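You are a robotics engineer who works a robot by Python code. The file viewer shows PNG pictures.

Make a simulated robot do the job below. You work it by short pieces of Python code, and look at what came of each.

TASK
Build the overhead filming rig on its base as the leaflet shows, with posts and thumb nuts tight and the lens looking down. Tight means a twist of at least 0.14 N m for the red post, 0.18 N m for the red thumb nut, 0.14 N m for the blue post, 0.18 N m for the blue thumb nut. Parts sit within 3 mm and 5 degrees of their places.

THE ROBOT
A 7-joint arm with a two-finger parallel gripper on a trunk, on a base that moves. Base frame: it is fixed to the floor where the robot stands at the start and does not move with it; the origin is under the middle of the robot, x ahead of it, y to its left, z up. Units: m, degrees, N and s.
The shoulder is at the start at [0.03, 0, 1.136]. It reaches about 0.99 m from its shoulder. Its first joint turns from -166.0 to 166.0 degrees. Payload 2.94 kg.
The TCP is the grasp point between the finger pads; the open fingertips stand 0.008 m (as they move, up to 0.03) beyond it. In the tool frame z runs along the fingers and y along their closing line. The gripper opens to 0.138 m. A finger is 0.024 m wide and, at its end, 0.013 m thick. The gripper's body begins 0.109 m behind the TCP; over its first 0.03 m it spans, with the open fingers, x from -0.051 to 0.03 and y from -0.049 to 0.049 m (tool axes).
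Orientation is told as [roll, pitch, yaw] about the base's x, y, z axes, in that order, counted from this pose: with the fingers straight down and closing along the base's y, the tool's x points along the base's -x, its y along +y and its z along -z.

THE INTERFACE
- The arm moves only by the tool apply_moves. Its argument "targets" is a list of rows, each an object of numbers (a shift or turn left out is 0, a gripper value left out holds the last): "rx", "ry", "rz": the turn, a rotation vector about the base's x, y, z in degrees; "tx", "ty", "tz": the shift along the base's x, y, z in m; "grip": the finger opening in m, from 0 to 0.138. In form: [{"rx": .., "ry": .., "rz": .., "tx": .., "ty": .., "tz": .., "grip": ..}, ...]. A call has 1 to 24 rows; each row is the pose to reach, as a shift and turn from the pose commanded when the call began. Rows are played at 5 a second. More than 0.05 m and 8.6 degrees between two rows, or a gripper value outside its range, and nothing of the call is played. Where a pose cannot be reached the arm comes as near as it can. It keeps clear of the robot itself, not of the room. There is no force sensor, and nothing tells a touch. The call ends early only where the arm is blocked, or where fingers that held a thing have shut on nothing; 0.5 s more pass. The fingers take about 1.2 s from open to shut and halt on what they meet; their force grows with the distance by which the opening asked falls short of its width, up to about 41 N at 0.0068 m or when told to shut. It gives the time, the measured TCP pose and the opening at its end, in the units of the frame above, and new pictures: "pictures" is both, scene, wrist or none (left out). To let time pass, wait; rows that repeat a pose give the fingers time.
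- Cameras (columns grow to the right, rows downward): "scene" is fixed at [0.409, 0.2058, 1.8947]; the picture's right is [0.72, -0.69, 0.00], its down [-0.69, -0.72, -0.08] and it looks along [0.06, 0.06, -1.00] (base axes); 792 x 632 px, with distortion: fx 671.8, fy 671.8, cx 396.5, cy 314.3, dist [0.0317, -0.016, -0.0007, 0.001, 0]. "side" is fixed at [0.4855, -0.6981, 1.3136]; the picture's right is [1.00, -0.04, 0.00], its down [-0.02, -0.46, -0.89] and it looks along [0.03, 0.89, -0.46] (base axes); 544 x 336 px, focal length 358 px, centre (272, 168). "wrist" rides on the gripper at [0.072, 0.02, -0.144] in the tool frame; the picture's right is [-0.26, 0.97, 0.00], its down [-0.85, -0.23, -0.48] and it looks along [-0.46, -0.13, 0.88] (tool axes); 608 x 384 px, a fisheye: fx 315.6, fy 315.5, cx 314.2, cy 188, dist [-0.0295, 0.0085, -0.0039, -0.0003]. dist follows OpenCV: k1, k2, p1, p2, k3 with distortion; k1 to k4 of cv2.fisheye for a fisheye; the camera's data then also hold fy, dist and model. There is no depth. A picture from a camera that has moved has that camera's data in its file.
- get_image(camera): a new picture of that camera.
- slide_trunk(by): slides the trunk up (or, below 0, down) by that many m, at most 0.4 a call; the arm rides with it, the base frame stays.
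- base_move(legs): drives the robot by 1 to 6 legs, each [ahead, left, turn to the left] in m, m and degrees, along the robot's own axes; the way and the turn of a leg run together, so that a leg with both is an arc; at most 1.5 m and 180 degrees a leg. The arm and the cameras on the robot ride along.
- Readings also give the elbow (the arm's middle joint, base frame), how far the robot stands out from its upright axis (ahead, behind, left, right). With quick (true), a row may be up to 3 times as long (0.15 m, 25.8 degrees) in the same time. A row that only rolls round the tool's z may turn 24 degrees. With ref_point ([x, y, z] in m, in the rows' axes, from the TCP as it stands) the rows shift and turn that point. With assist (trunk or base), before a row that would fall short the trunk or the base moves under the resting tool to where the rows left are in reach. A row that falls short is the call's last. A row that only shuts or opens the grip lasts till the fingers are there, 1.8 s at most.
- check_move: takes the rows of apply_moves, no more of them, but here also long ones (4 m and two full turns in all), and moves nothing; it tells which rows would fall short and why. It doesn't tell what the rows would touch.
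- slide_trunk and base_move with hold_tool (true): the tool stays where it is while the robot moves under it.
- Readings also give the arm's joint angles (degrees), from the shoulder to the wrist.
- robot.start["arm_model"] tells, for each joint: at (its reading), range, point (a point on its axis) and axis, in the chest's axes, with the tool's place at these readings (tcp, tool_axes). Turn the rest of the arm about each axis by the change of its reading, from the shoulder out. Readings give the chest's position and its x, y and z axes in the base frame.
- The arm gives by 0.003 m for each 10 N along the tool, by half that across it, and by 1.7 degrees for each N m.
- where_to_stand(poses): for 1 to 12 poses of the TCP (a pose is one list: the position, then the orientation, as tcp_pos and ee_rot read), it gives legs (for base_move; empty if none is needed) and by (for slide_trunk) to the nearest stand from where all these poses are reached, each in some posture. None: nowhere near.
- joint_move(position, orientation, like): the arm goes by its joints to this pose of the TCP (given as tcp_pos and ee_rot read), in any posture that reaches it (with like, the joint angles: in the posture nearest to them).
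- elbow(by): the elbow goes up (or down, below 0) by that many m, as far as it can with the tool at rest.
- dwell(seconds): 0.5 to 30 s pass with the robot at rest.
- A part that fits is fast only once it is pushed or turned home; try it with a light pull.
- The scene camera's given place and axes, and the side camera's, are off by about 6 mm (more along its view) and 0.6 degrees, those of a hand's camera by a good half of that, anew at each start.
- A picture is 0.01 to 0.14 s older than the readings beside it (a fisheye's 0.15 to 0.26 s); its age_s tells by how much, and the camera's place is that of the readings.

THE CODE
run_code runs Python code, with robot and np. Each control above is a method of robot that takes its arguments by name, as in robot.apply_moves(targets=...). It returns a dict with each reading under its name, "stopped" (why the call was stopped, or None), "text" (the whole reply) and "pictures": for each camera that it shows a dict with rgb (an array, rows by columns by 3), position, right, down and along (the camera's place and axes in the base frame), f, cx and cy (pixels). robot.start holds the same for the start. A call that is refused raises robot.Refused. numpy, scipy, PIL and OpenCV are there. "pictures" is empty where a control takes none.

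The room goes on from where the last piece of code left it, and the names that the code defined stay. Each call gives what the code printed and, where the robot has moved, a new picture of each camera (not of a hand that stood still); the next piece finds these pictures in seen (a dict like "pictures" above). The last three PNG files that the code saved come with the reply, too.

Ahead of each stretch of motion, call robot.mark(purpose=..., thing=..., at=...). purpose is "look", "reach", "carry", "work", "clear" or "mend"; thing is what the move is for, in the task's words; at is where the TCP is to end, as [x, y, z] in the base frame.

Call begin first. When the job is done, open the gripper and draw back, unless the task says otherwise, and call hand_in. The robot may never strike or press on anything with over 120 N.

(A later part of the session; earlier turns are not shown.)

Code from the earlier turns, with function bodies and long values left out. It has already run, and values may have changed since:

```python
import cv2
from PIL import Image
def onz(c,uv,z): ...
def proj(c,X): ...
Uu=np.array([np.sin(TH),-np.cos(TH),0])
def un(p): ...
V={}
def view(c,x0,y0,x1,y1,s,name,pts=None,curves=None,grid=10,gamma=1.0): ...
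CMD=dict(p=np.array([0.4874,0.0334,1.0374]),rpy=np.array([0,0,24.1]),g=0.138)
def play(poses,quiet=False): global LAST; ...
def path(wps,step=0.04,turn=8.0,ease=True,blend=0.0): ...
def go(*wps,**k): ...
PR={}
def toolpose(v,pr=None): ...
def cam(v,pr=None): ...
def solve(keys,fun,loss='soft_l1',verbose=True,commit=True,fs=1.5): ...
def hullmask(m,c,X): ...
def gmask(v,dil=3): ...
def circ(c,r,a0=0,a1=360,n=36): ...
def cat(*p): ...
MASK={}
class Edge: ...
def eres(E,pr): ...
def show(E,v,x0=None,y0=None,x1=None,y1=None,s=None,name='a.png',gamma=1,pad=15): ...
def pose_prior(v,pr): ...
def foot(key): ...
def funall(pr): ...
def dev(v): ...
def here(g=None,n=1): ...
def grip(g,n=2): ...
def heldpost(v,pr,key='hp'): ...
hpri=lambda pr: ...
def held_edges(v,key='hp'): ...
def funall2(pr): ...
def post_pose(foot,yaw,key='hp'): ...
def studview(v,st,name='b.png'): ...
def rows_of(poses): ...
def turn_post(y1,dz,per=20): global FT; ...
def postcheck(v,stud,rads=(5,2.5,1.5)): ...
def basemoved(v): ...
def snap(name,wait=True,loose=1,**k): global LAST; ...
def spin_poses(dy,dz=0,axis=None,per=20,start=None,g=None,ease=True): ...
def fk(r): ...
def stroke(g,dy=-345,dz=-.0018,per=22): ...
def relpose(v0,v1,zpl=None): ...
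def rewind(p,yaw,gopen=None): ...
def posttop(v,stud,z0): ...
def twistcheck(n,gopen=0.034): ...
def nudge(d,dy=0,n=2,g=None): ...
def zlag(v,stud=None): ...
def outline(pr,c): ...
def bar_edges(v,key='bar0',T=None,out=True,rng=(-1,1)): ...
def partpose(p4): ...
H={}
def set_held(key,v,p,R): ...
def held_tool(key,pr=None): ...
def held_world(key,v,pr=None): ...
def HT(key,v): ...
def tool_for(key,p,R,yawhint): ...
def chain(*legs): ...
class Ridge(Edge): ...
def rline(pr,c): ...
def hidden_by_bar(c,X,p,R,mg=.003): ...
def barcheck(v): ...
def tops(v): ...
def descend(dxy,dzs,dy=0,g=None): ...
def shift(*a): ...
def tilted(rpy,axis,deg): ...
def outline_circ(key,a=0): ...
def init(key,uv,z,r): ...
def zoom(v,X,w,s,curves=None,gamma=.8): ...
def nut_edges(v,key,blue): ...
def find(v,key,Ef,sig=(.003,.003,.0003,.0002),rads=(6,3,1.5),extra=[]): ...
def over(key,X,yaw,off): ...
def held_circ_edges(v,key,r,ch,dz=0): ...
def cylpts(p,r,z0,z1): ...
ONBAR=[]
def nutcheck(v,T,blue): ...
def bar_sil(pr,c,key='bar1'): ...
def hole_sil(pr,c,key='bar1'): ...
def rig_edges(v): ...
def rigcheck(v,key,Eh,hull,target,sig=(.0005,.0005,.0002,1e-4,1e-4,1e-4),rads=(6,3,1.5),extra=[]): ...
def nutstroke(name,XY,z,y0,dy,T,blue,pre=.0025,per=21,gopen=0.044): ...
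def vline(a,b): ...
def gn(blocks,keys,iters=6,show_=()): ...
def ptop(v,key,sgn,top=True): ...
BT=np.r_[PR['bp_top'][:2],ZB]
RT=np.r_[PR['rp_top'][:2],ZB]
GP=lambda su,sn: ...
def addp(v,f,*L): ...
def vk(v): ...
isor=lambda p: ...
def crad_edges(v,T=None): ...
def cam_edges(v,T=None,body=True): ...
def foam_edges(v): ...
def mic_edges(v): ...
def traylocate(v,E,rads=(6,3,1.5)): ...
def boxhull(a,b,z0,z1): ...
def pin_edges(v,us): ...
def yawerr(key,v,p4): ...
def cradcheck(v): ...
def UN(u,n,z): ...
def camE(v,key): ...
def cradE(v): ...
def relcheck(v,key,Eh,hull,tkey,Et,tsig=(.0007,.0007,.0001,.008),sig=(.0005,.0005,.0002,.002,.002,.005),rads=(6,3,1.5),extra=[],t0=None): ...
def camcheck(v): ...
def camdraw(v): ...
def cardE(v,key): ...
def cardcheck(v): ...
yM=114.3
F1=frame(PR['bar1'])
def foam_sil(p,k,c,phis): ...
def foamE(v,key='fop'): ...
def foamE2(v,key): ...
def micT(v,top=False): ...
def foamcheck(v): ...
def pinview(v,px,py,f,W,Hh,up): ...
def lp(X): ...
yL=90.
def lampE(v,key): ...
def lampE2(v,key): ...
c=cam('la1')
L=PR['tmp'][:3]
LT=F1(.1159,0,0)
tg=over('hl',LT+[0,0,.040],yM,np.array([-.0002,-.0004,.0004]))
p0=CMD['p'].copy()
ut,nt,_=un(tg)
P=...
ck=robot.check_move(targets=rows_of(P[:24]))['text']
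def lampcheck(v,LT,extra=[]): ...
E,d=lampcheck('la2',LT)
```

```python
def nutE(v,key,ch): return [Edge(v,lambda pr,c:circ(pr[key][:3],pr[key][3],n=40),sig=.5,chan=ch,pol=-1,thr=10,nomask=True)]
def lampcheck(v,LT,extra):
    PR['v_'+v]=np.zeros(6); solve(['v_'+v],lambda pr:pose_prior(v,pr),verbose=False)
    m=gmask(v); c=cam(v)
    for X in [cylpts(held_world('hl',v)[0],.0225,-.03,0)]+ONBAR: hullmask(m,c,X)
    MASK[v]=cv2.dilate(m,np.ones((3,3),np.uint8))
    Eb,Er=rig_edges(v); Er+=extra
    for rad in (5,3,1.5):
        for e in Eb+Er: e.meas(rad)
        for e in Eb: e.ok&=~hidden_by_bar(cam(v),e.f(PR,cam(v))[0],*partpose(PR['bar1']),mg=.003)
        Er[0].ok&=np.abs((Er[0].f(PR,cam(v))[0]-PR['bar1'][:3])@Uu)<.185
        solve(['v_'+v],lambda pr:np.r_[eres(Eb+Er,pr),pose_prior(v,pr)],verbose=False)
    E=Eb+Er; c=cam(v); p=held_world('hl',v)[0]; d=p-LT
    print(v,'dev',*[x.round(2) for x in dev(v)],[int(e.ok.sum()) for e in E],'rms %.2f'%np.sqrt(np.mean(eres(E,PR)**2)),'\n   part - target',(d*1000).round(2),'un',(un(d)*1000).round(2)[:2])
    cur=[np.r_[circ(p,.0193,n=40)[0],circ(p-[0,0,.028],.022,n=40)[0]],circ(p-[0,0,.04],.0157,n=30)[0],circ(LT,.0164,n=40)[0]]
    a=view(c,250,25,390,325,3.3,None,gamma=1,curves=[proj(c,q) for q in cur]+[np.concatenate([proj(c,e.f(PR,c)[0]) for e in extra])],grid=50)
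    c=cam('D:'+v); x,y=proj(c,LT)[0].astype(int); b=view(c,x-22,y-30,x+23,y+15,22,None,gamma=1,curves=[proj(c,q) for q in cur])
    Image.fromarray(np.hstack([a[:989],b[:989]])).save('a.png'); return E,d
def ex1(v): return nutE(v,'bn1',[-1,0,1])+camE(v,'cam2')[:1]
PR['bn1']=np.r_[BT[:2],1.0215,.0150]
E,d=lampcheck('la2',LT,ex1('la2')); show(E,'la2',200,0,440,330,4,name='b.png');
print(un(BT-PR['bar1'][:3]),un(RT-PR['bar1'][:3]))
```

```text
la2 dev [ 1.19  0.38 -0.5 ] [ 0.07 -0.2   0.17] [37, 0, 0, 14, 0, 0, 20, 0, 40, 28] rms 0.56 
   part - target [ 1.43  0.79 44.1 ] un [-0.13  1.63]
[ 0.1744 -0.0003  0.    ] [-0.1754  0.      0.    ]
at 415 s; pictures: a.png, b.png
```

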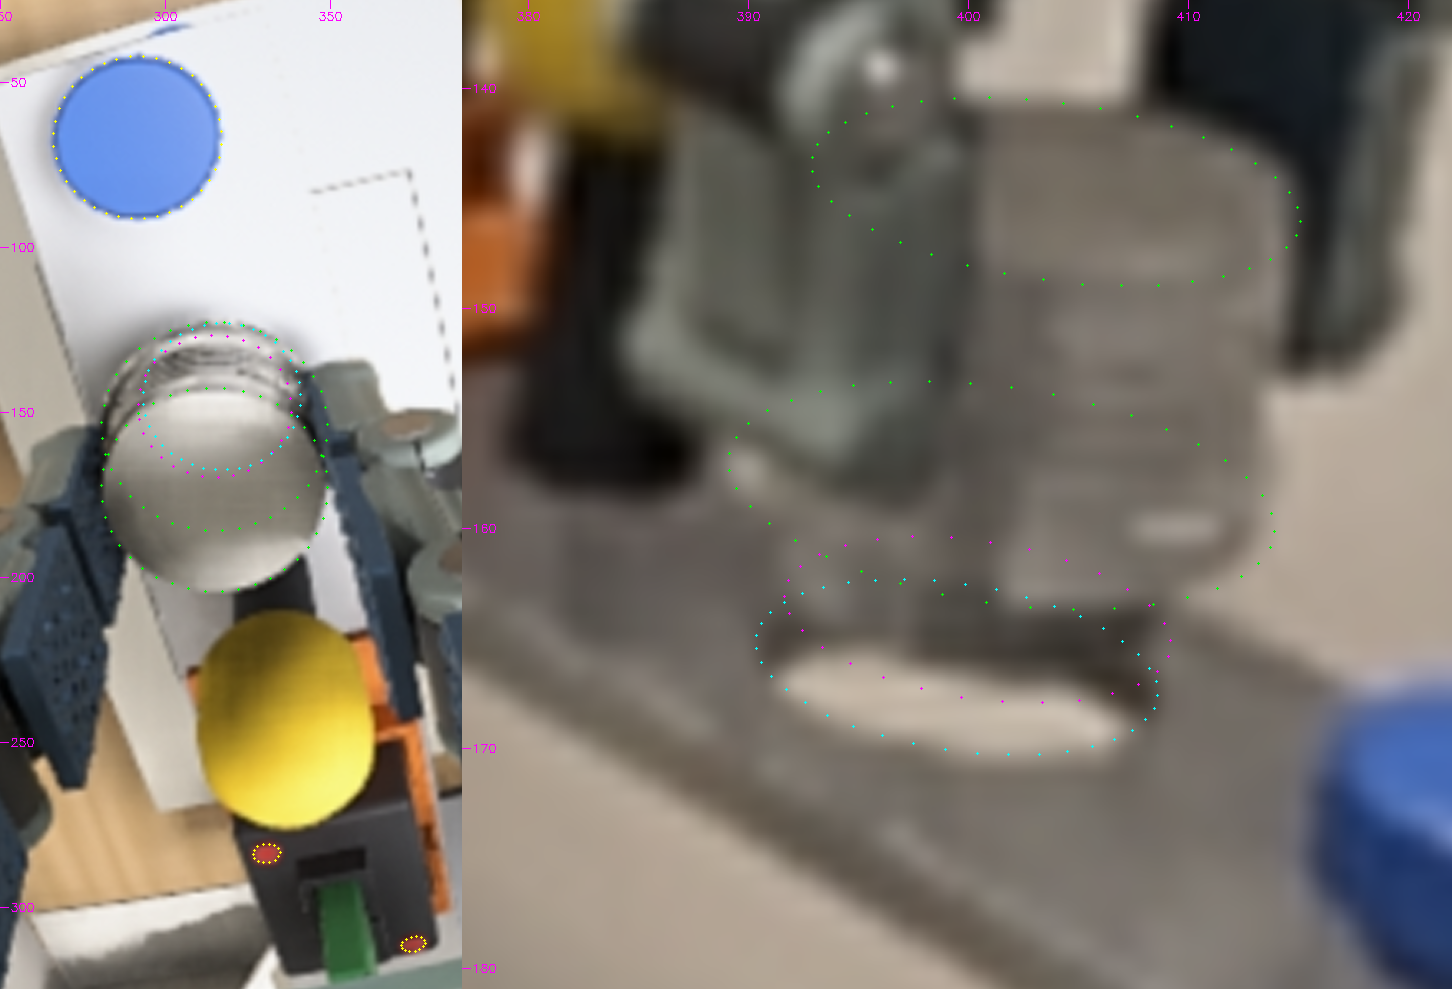

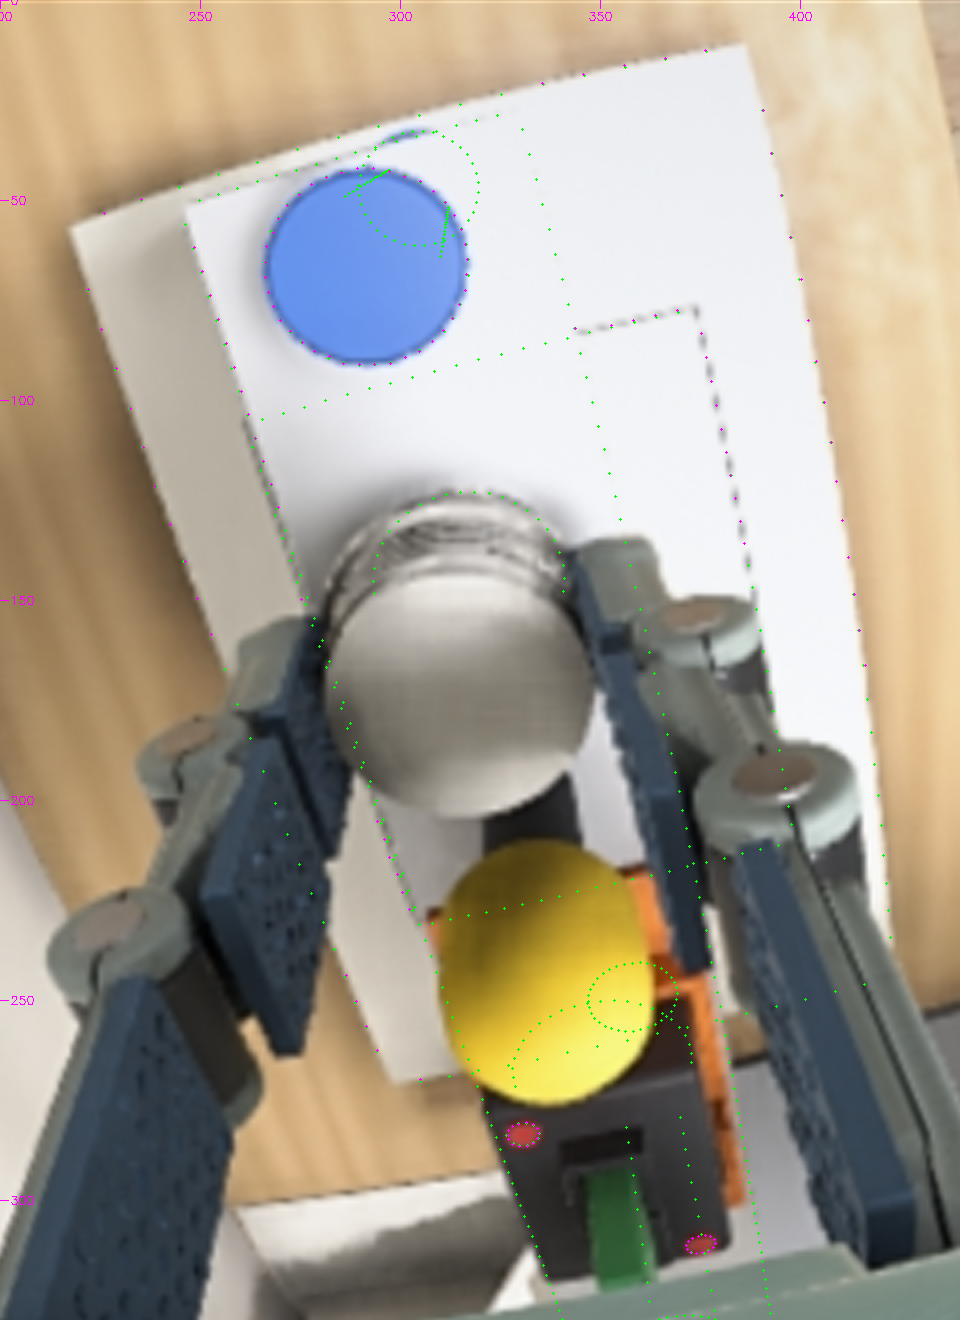

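```python
descend(-d*.9,(-.0015,-.0045,-.0075))
snap('la3',loose=2)
E,d=lampcheck('la3',LT,ex1('la3'))
```

```text
t 416.1 cmd [ 0.7466 -0.1063  1.0534] [  0.    0.  114.3] err mm [ 0.6  0.1 -0.4] deg [ 0.04 -0.09  0.1 ] open 0.0393 q7 -130.2 chz 1.1362
la3 err mm [ 0.7 -0.2 -0.1] deg [ 0.08 -0.18  0.1 ] z 1.0533 open 0.0393
la3 dev [ 0.2  -0.22 -0.1 ] [ 0.22 -0.11  0.15] [38, 0, 0, 15, 0, 0, 22, 0, 40, 28] rms 0.53 
   part - target [-0.86 -0.49 37.  ] un [ 0.08 -0.99]
at 417 s; pictures: scene, wrist, side, a.png
```

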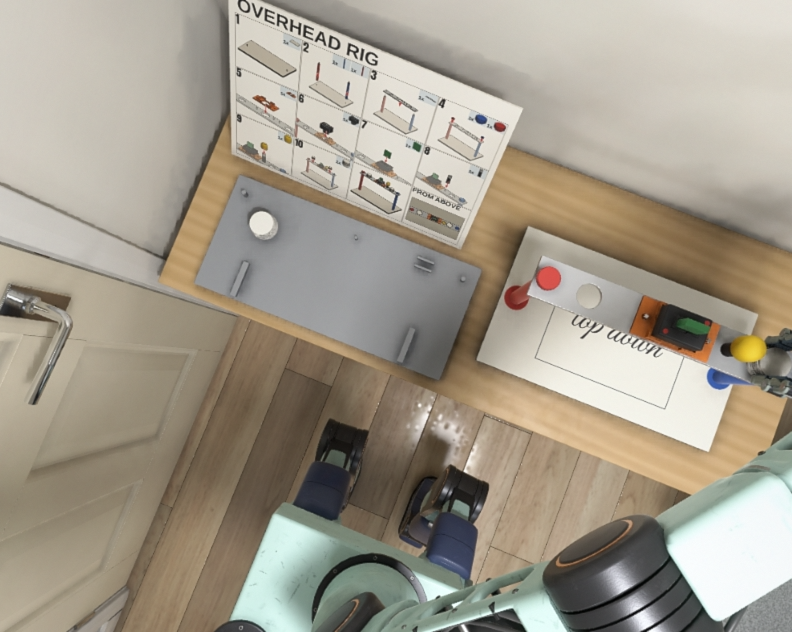

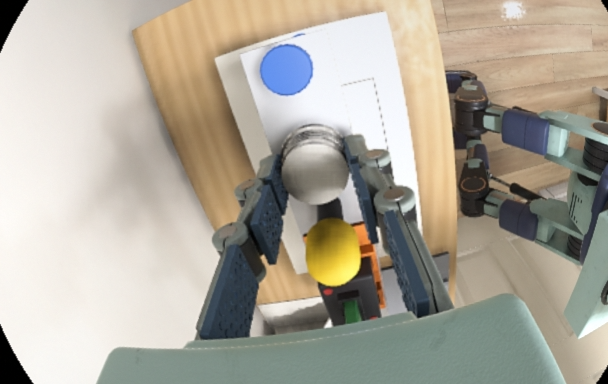

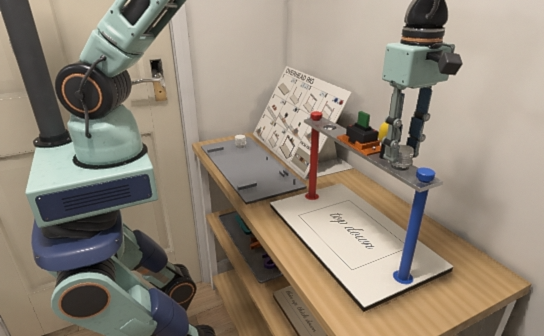

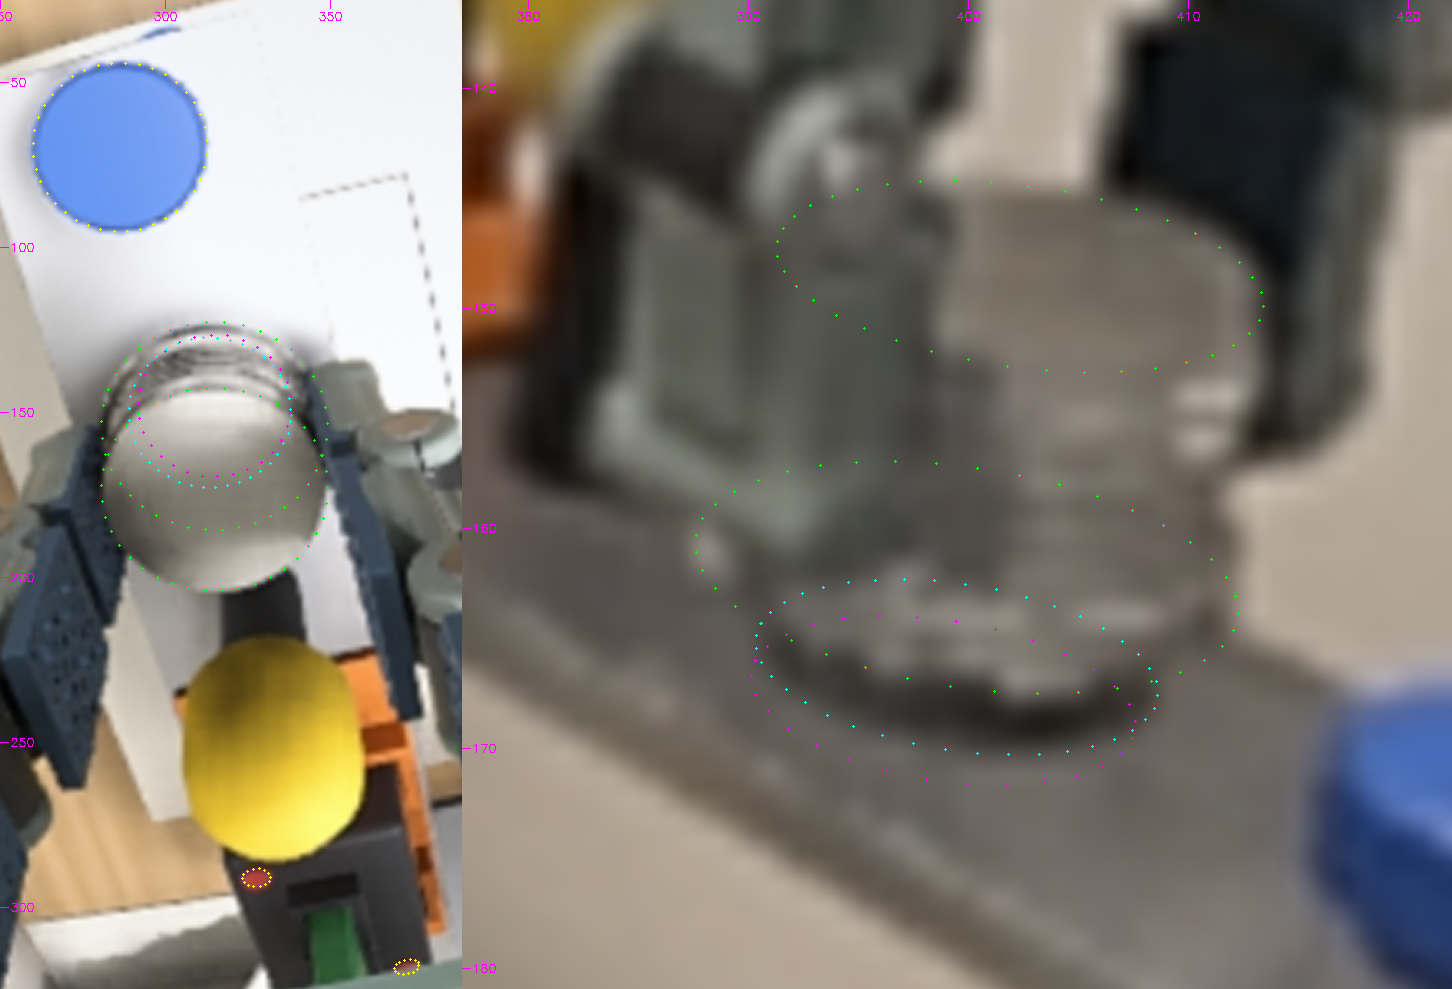

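```python
r=descend(-d*.65,(-.003,-.006))
if r['tcp_pos'][2]-CMD['p'][2]<.002:
    robot.mark(purpose="work",thing="lamp",at=list(tg-[0,0,.012]))
    descend([0,0],(-.004,-.008,-.0115))
    snap('la4',loose=8)
    E,d=lampcheck('la4',LT,nutE('la4','bn1',[-1,0,1]))
    zs=toolpose('la4')[0][2]; dz=zs+.0014-CMD['p'][2]
    if abs(d[2]-.028)<.002:
        descend([0,0],(dz*.5,dz*.85,dz))
        snap('la5',loose=3)
        E,d=lampcheck('la5',LT,nutE('la5','bn1',[-1,0,1]))
        print('finger',shift(V['la4']['D']['rgb'],V['la5']['D']['rgb'],388,125,422,158))
```

```text
t 417.2 cmd [ 0.7472 -0.106   1.0474] [  0.    0.  114.3] err mm [ 2.   0.7 -0.3] deg [-0.01 -0.22  0.1 ] open 0.0393 q7 -130.1 chz 1.1362
t 418.0 cmd [ 0.7472 -0.106   1.0359] [  0.    0.  114.3] err mm [-1.1  1.3  8.4] deg [-0.01 -0.22  0.1 ] open 0.0393 q7 -130.1 chz 1.1369
la4 err mm [-1.1  1.4  8.4] deg [-0.01 -0.22  0.1 ] z 1.0443 open 0.0393
la4 dev [0.09 0.46 8.25] [ 0.13 -0.21  0.15] [34, 0, 0, 13, 0, 0, 21, 0, 40] rms 0.36 
   part - target [-0.4   0.49 27.85] un [-0.61 -0.16]
t 419.6 cmd [ 0.7472 -0.106   1.0456] [  0.    0.  114.3] err mm [0.2 1.6 0.1] deg [-0.01 -0.22  0.1 ] open 0.0393 q7 -130.0 chz 1.1367
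la5 err mm [0.2 1.6 0.3] deg [-0.01 -0.22  0.1 ] z 1.0459 open 0.0393
la5 dev [0.3  0.52 0.3 ] [ 0.15 -0.17  0.16] [34, 0, 0, 13, 0, 0, 22, 0, 40] rms 0.35 
   part - target [-0.19  0.55 29.54] un [-0.58  0.06]
finger (array([ 0.3 , -0.85]), 0.987)
at 420 s; pictures: scene, wrist, side, a.png
```

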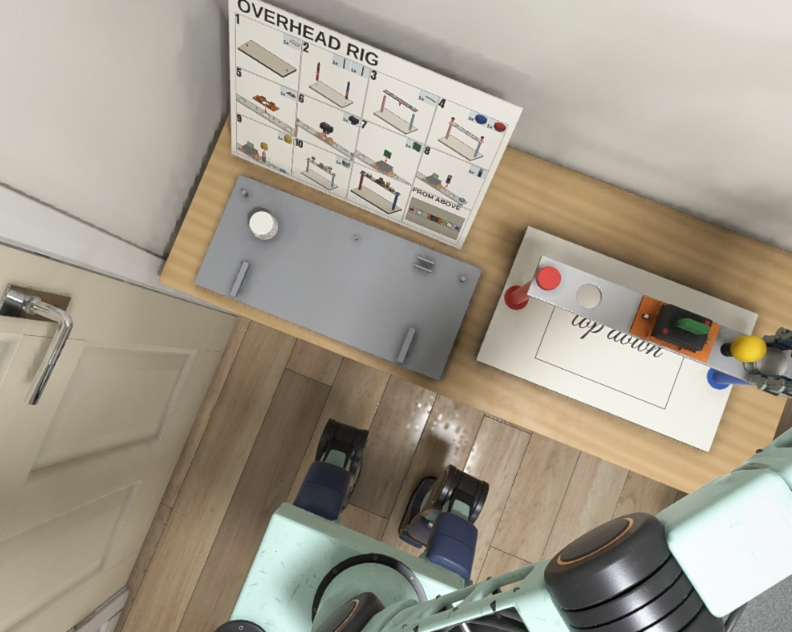

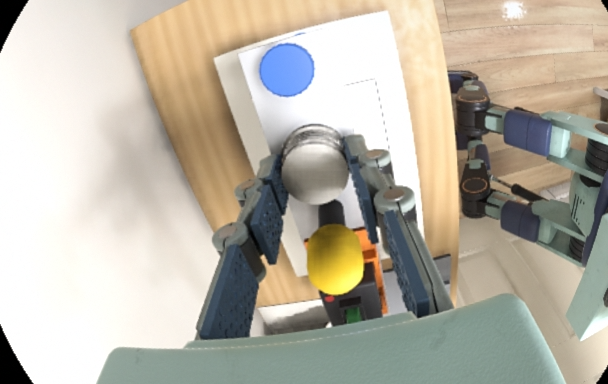

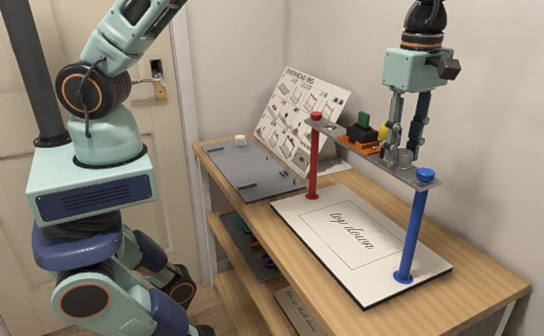

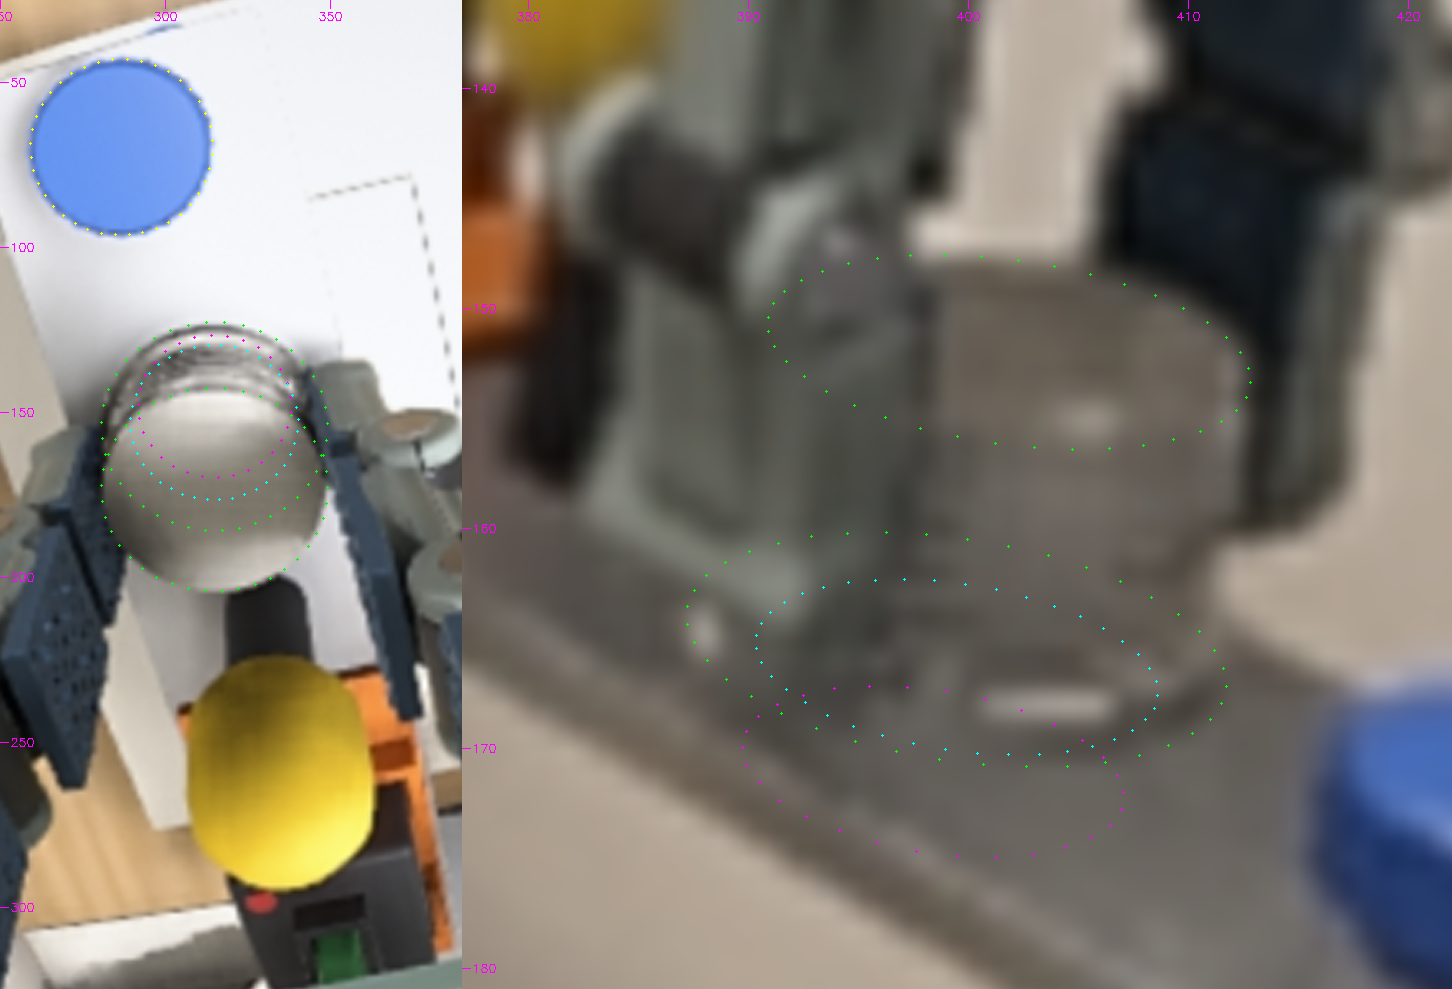

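```python
c=cam('S:la5')
BLf=np.array(onz(c,np.array([[231,155]]),.768)).reshape(3); BRf=np.array(onz(c,np.array([[460,248]]),.768)).reshape(3); TRf=PR['p_leafTR']
ex=BRf-BLf; ey=BRf-TRf; O=BLf-ey
def leafview(v,a0,b0,a1,b1,W):
    Hh=int(W*(b1-b0)*np.linalg.norm(ey)/((a1-a0)*np.linalg.norm(ex)))
    aa,bb=np.meshgrid(np.linspace(a0,a1,W),np.linspace(b0,b1,Hh)); X=O+aa.reshape(-1,1)*ex+bb.reshape(-1,1)*ey
    c=cam(v); q=proj(c,X).reshape(Hh,W,2).astype(np.float32); return cv2.remap(c['rgb'],q[...,0],q[...,1],cv2.INTER_CUBIC)
def bestviews(a,b):
    X=O+a*ex+b*ey; out=[]
    for v in V:
        if 'W' not in V[v]: continue
        c=cam(v); q=proj(c,np.array([X,X+ex*.02,X+ey*.02]))
        if 15<q[0,0]<595 and 15<q[0,1]<330 and not gmask(v)[int(q[0,1]),int(q[0,0])]: out.append((round(float(np.linalg.svd(q[1:]-q[0])[1][-1]),1),v))
    return sorted(out)[::-1][:5]
b10=bestviews(.375,.85); b4=bestviews(.875,.3); b2=bestviews(.375,.3); b5=bestviews(.125,.55); print(b10,b4,b2,b5)
Image.fromarray(np.hstack([leafview(v,.22,.66,.53,1.02,640) for _,v in b10[:3]])).save('a.png')
Image.fromarray(np.hstack([leafview(b4[0][1],.72,.08,1.03,.44,640),leafview(b2[0][1],.22,.08,.53,.44,640),leafview(b5[0][1],-.02,.38,.29,.74,640)])).save('b.png')
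Image.fromarray(leafview('S:la5',0,0,1,1,1600)).save('c.png')
```

```text
[(8.4, 'rn1'), (7.5, 'cr1'), (7.2, 'rn0'), (6.5, 'cr0'), (5.1, 'bn0')] [(5.9, 'bp7'), (5.9, 'bp6'), (5.9, 'bp4'), (5.9, 'bp3'), (5.7, 'bp8')] [(6.0, 'rp1'), (5.0, 'rp0'), (2.2, 'rn5'), (2.2, 'rn4'), (2.2, 'rn3')] [(7.3, 'rn0'), (1.4, 'rs6'), (1.4, 'rs2'), (1.4, 'rs1'), (1.4, 'rs0')]
at 420 s; pictures: a.png, b.png, c.png
```

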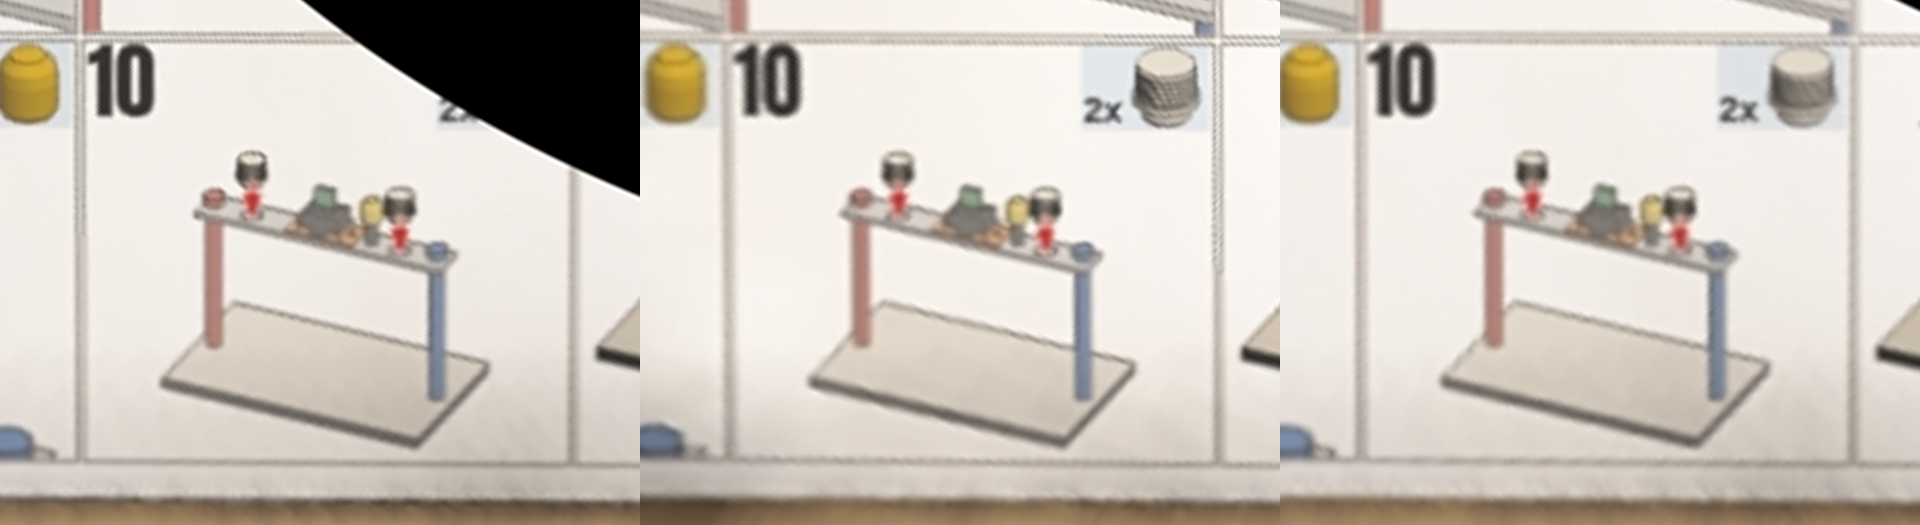

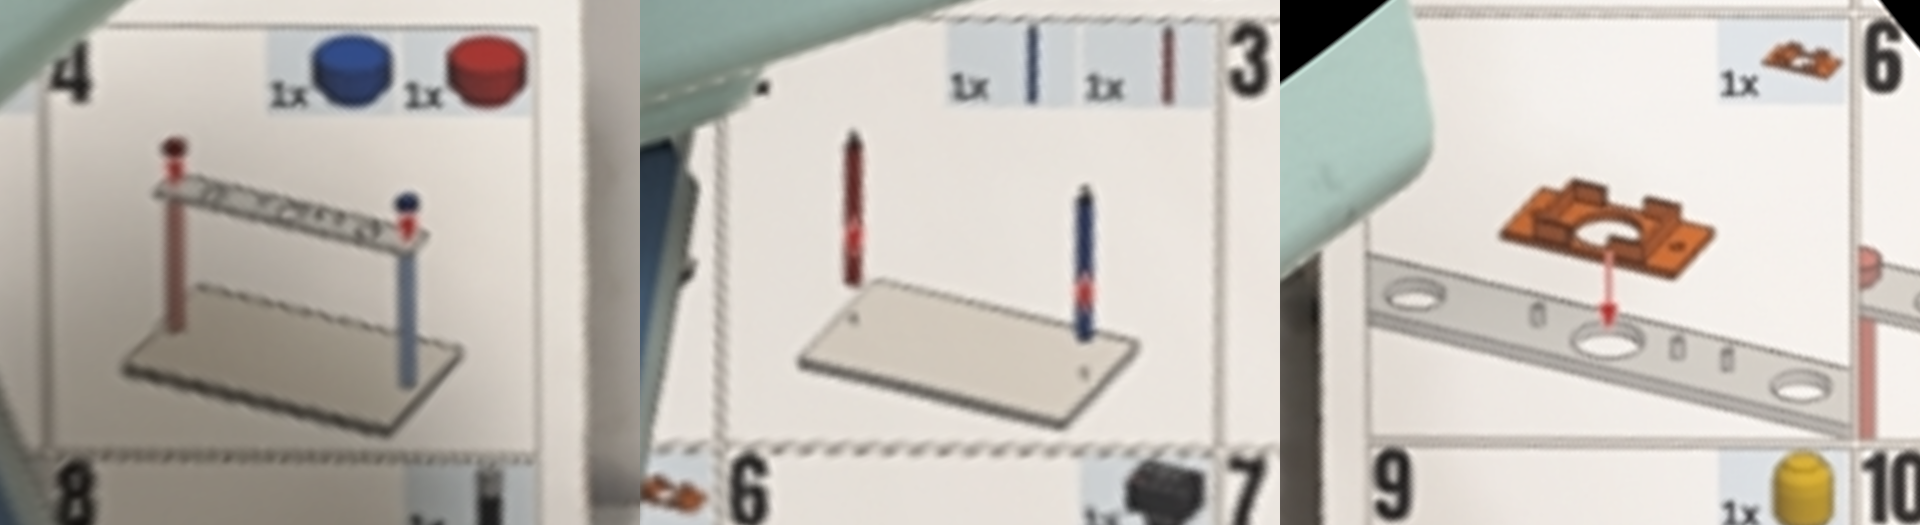

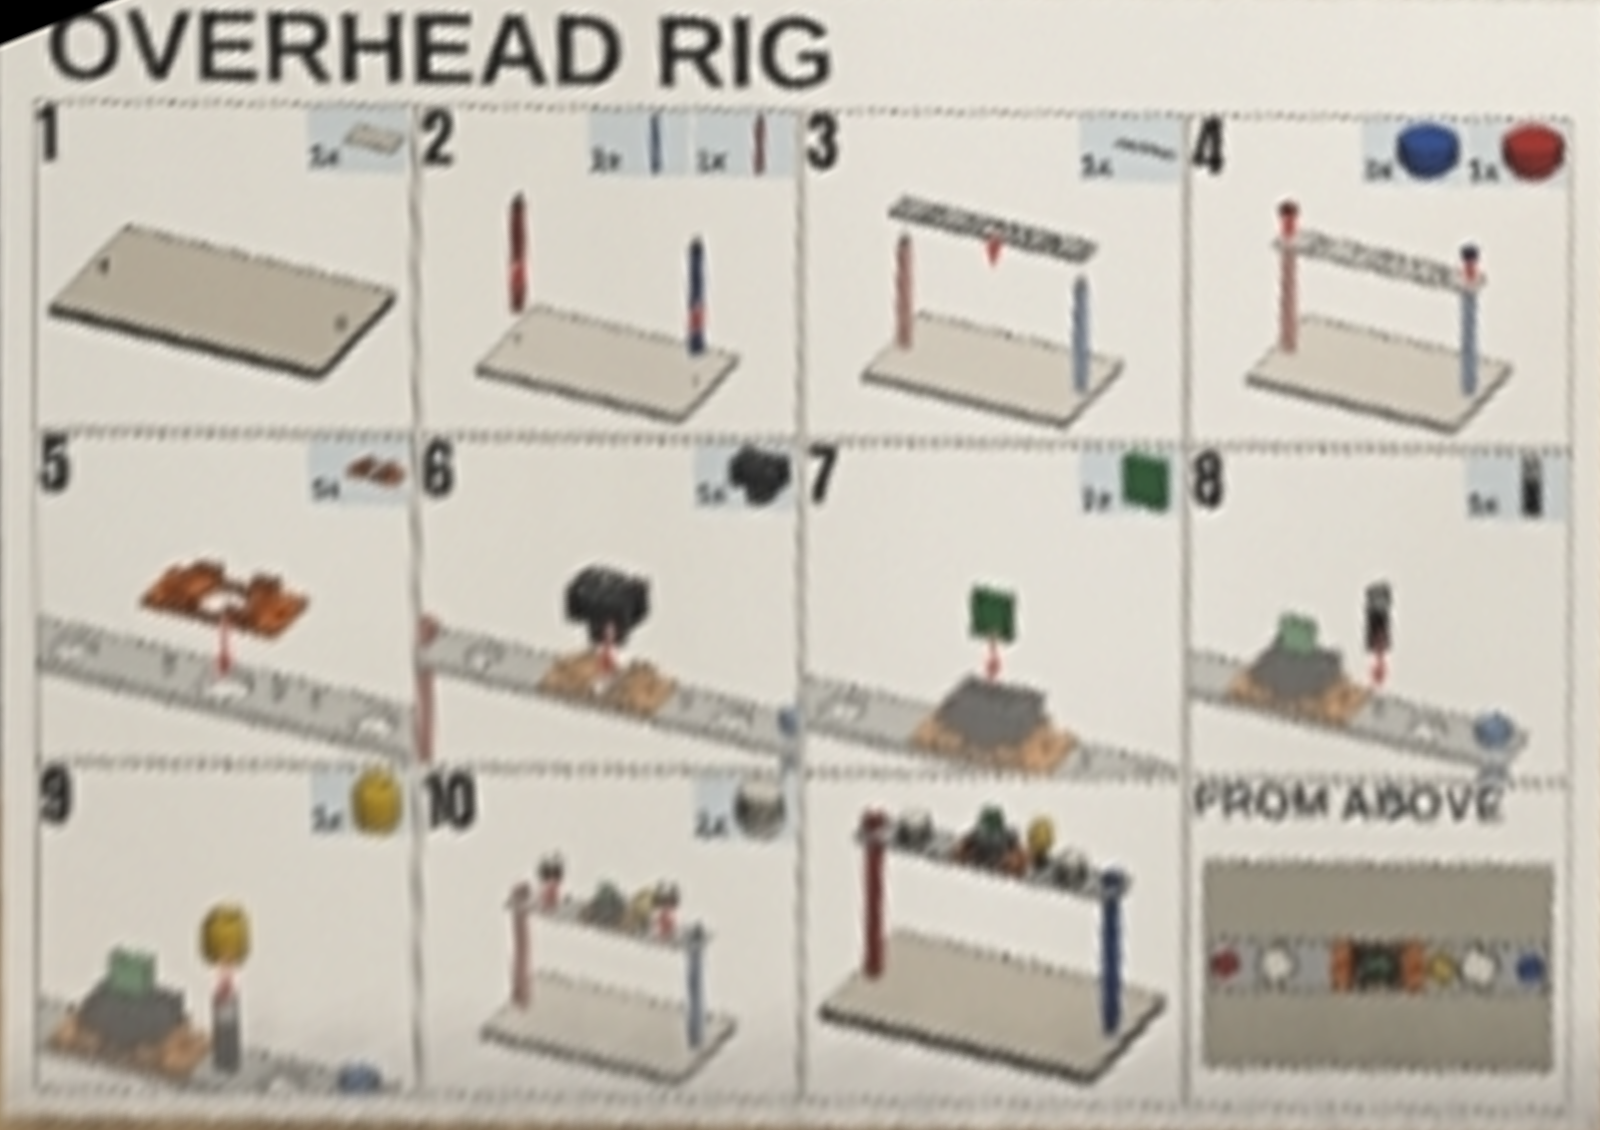

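```python
descend(Uu*.0004,(-.003,))
robot.mark(purpose="clear",thing="lamp",at=[CMD['p'][0],CMD['p'][1],1.08])
p0=CMD['p'].copy()
play(here(.058,1)+[(p0+[0,0,.014],CMD['rpy'],None)])
ONBAR.append(cylpts(LT,.0225,0,.029))
LP=PR['lampL'][:3]
hov=np.r_[(LP-[0,.0002,0])[:2],.858]
robot.mark(purpose="reach",thing="lamp",at=[hov[0],hov[1],.820])
P=path([(np.r_[CMD['p'][:2],1.132],yM,None),(UN(.27,.60,1.13),yM,None),(UN(-.04,.58,1.07),yM,None),(np.r_[hov[:2],.92],yM,None),(hov,yM,None)],blend=.025)
for p in P[:7]: print(un(p[0]).round(3),p[1][2].round())
print(len(P))
if len(P)>24: P=path([(np.r_[CMD['p'][:2],1.132],yM,None),(UN(.27,.60,1.13),yM,None),(UN(-.04,.58,1.07),yM,None),(np.r_[hov[:2],.92],yM,None),(hov,yM,None)],blend=.025,step=.043)
play(P)
snap('lb0')
E,d=find('lb0','lampL',lampE)
show(E,'lb0',255,90,375,210,7)
view(cam('D:lb0'),345,105,450,200,9,'b.png',curves=[proj(cam('D'),circ(LT+[0,0,z],r)[0]) for z,r in ((0,.022),(.028,.0193))]);
```

```text
t 420.5 cmd [ 0.7473 -0.1063  1.0426] [  0.    0.  114.3] err mm [ 0.1 -0.5  1.3] deg [ 0.08 -0.18  0.1 ] open 0.0393 q7 -130.1 chz 1.1368
t 421.8 cmd [ 0.7473 -0.1063  1.0566] [  0.    0.  114.3] err mm [-0.4  1.3  1.1] deg [-0.01 -0.22  0.1 ] open 0.0581 q7 -129.9 chz 1.1368
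[0.407 0.636 1.078] 114.0
[0.405 0.636 1.117] 114.0
[0.375 0.627 1.132] 114.0
[0.337 0.618 1.131] 114.0
[0.299 0.608 1.13 ] 114.0
[0.262 0.6   1.128] 114.0
[0.224 0.597 1.121] 114.0
24
t 427.2 cmd [0.4097 0.5319 0.858 ] [  0.    0.  114.3] err mm [1.7 0.7 0.8] deg [-0.05 -0.13  0.1 ] open 0.0581 q7 -45.9 chz 1.1367
lb0 err mm [1.8 0.7 1. ] deg [ 0.08 -0.18  0.1 ] z 0.859 open 0.0581
v_lb0 [-1.1  0.2 -0.3 -0.6  0.9 -0.1] +- [0.7 0.4 0.4 1.7 1.7 1.7]
tmp [408.  532.2 809.6  19.2] +- [0.7 0.5 0.3 0.1]
rms 0.7340447795145354
dev [0.72 0.86 0.74] [ 0.05 -0.13  0.09] n [39]
rel tool [ -2.4  -0.6 -49.1]
at 428 s; pictures: scene, wrist, side, a.png, b.png
```

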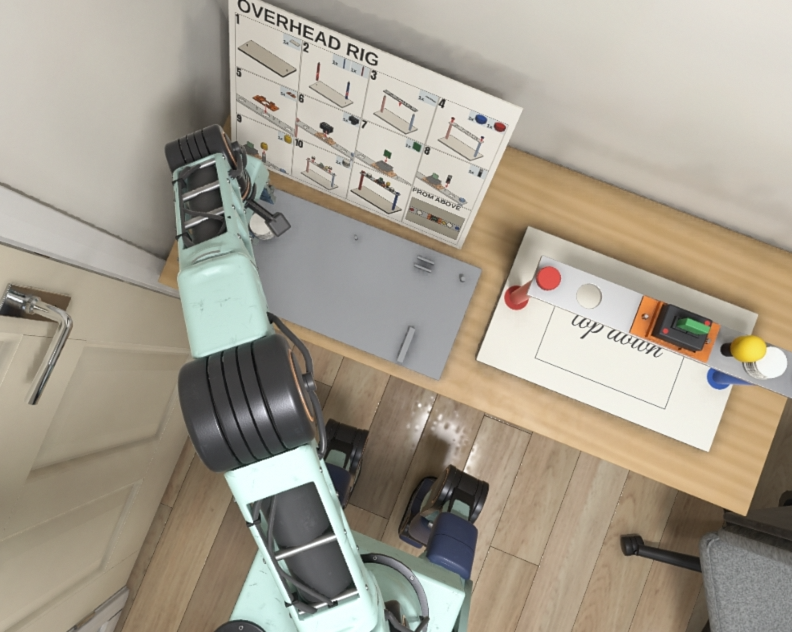

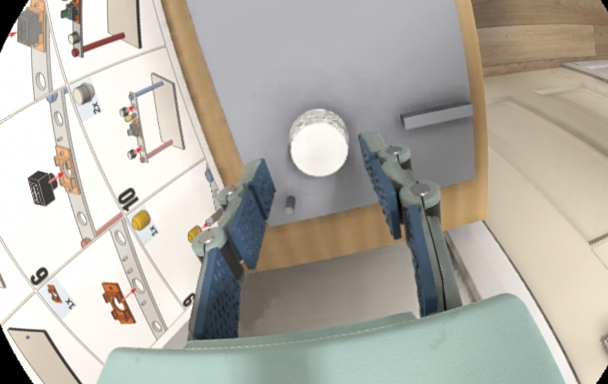

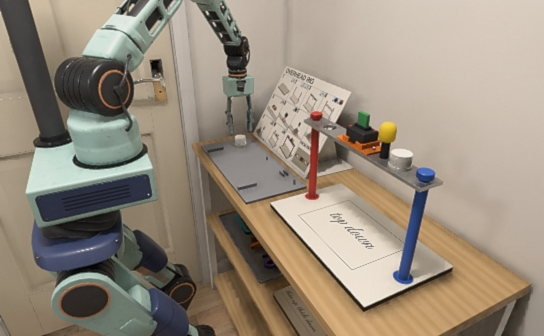

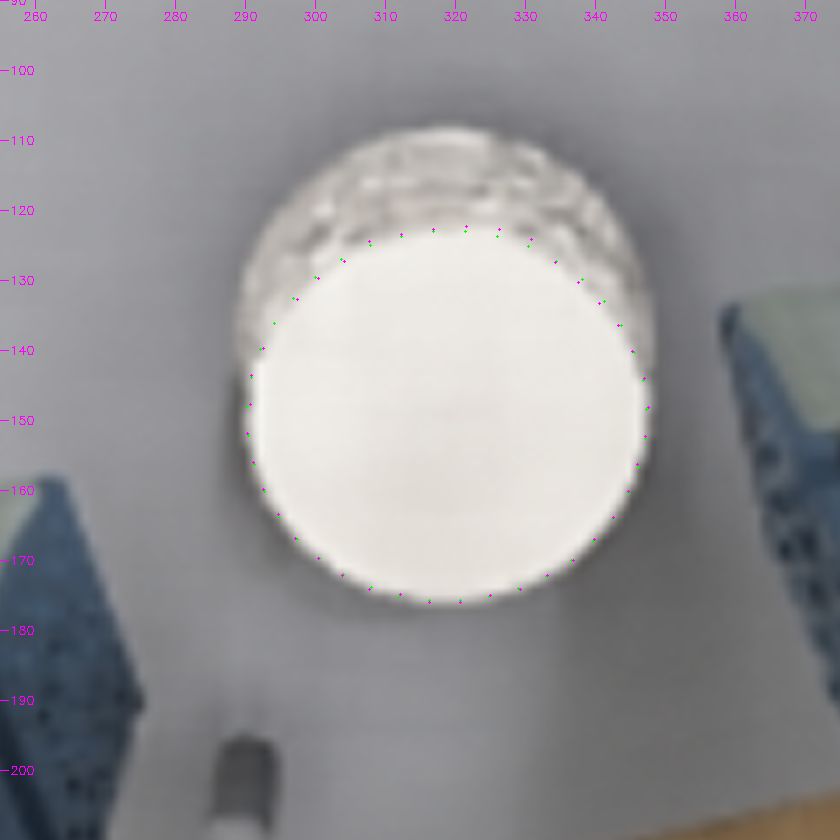

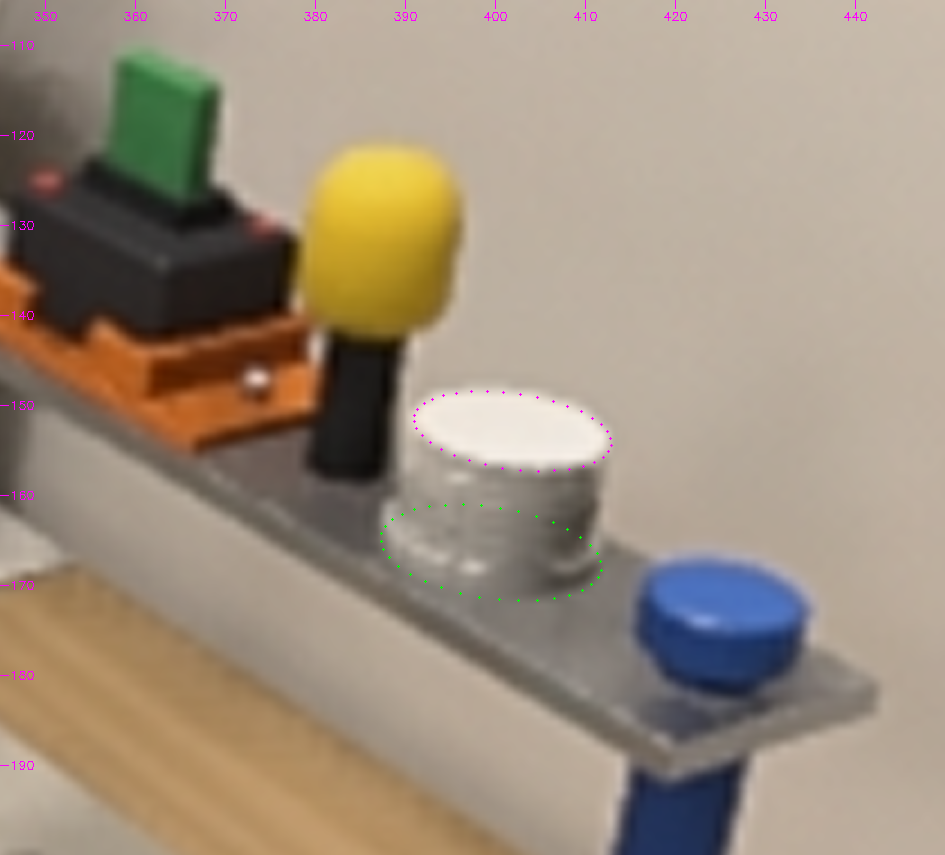

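```python
PR['lampL'][:2]=PR['tmp'][:2]
go((np.r_[(CMD['p']+d*.8)[:2],.820],yM,None),step=.018)
grip(0.0,3)
snap('lb1',loose=2)
def lampE2(v,key):
    def f(pr,c):
        d=pr[key][:2]-c['position'][:2]; an=np.degrees(np.arctan2(d[1],d[0])); return cat(circ(pr[key][:3],pr[key][3],an-95,an+70,28),circ(pr[key][:3],pr[key][3],an+120,an+230,14))
    return [Edge(v,f,chan=[.33]*3,pol=-1,thr=8,nomask=True)]
E,d=find('lb1','lampL',lampE2,rads=(4,2,1.5))
set_held('hl','lb1',PR['tmp'][:3],partpose([0,0,0,np.radians(yM-90)])[1])
c=cam('lb1'); L=PR['tmp'][:3]
view(c,260,105,375,220,8,'a.png',curves=[proj(c,circ(L-[0,0,z],r,n=48)[0]) for z,r in ((0,PR['tmp'][3]),(.028,.022),(.040,.0157))]);
```

```text
t 428.9 cmd [0.4078 0.5314 0.82  ] [  0.    0.  114.3] err mm [ 1.4  0.2 -0.9] deg [-0.05 -0.13  0.1 ] open 0.0581 q7 -45.3 chz 1.1367
t 430.0 cmd [0.4078 0.5314 0.82  ] [  0.    0.  114.3] err mm [ 1.5  0.2 -0.7] deg [ 0.04 -0.09  0.1 ] open 0.0395 q7 -45.4 chz 1.1367
lb1 err mm [ 1.5  0.2 -0.7] deg [-0.05 -0.13  0.1 ] z 0.8193 open 0.0395
v_lb1 [-0.4  0.1  0.3 -0.1 -0.5 -0.1] +- [0.6 0.5 0.5 2.3 2.3 2.3]
tmp [409.2 531.  809.6  19.1] +- [0.6 0.6 0.3 0.1]
rms 1.027962699503516
dev [ 1.13  0.27 -0.37] [-0.06 -0.16  0.09] n [42]
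rel tool [  0.3  -0.7 -10.1]
held hl [ 0.7  0.1 10.1]
at 431 s; pictures: scene, wrist, side, a.png
```

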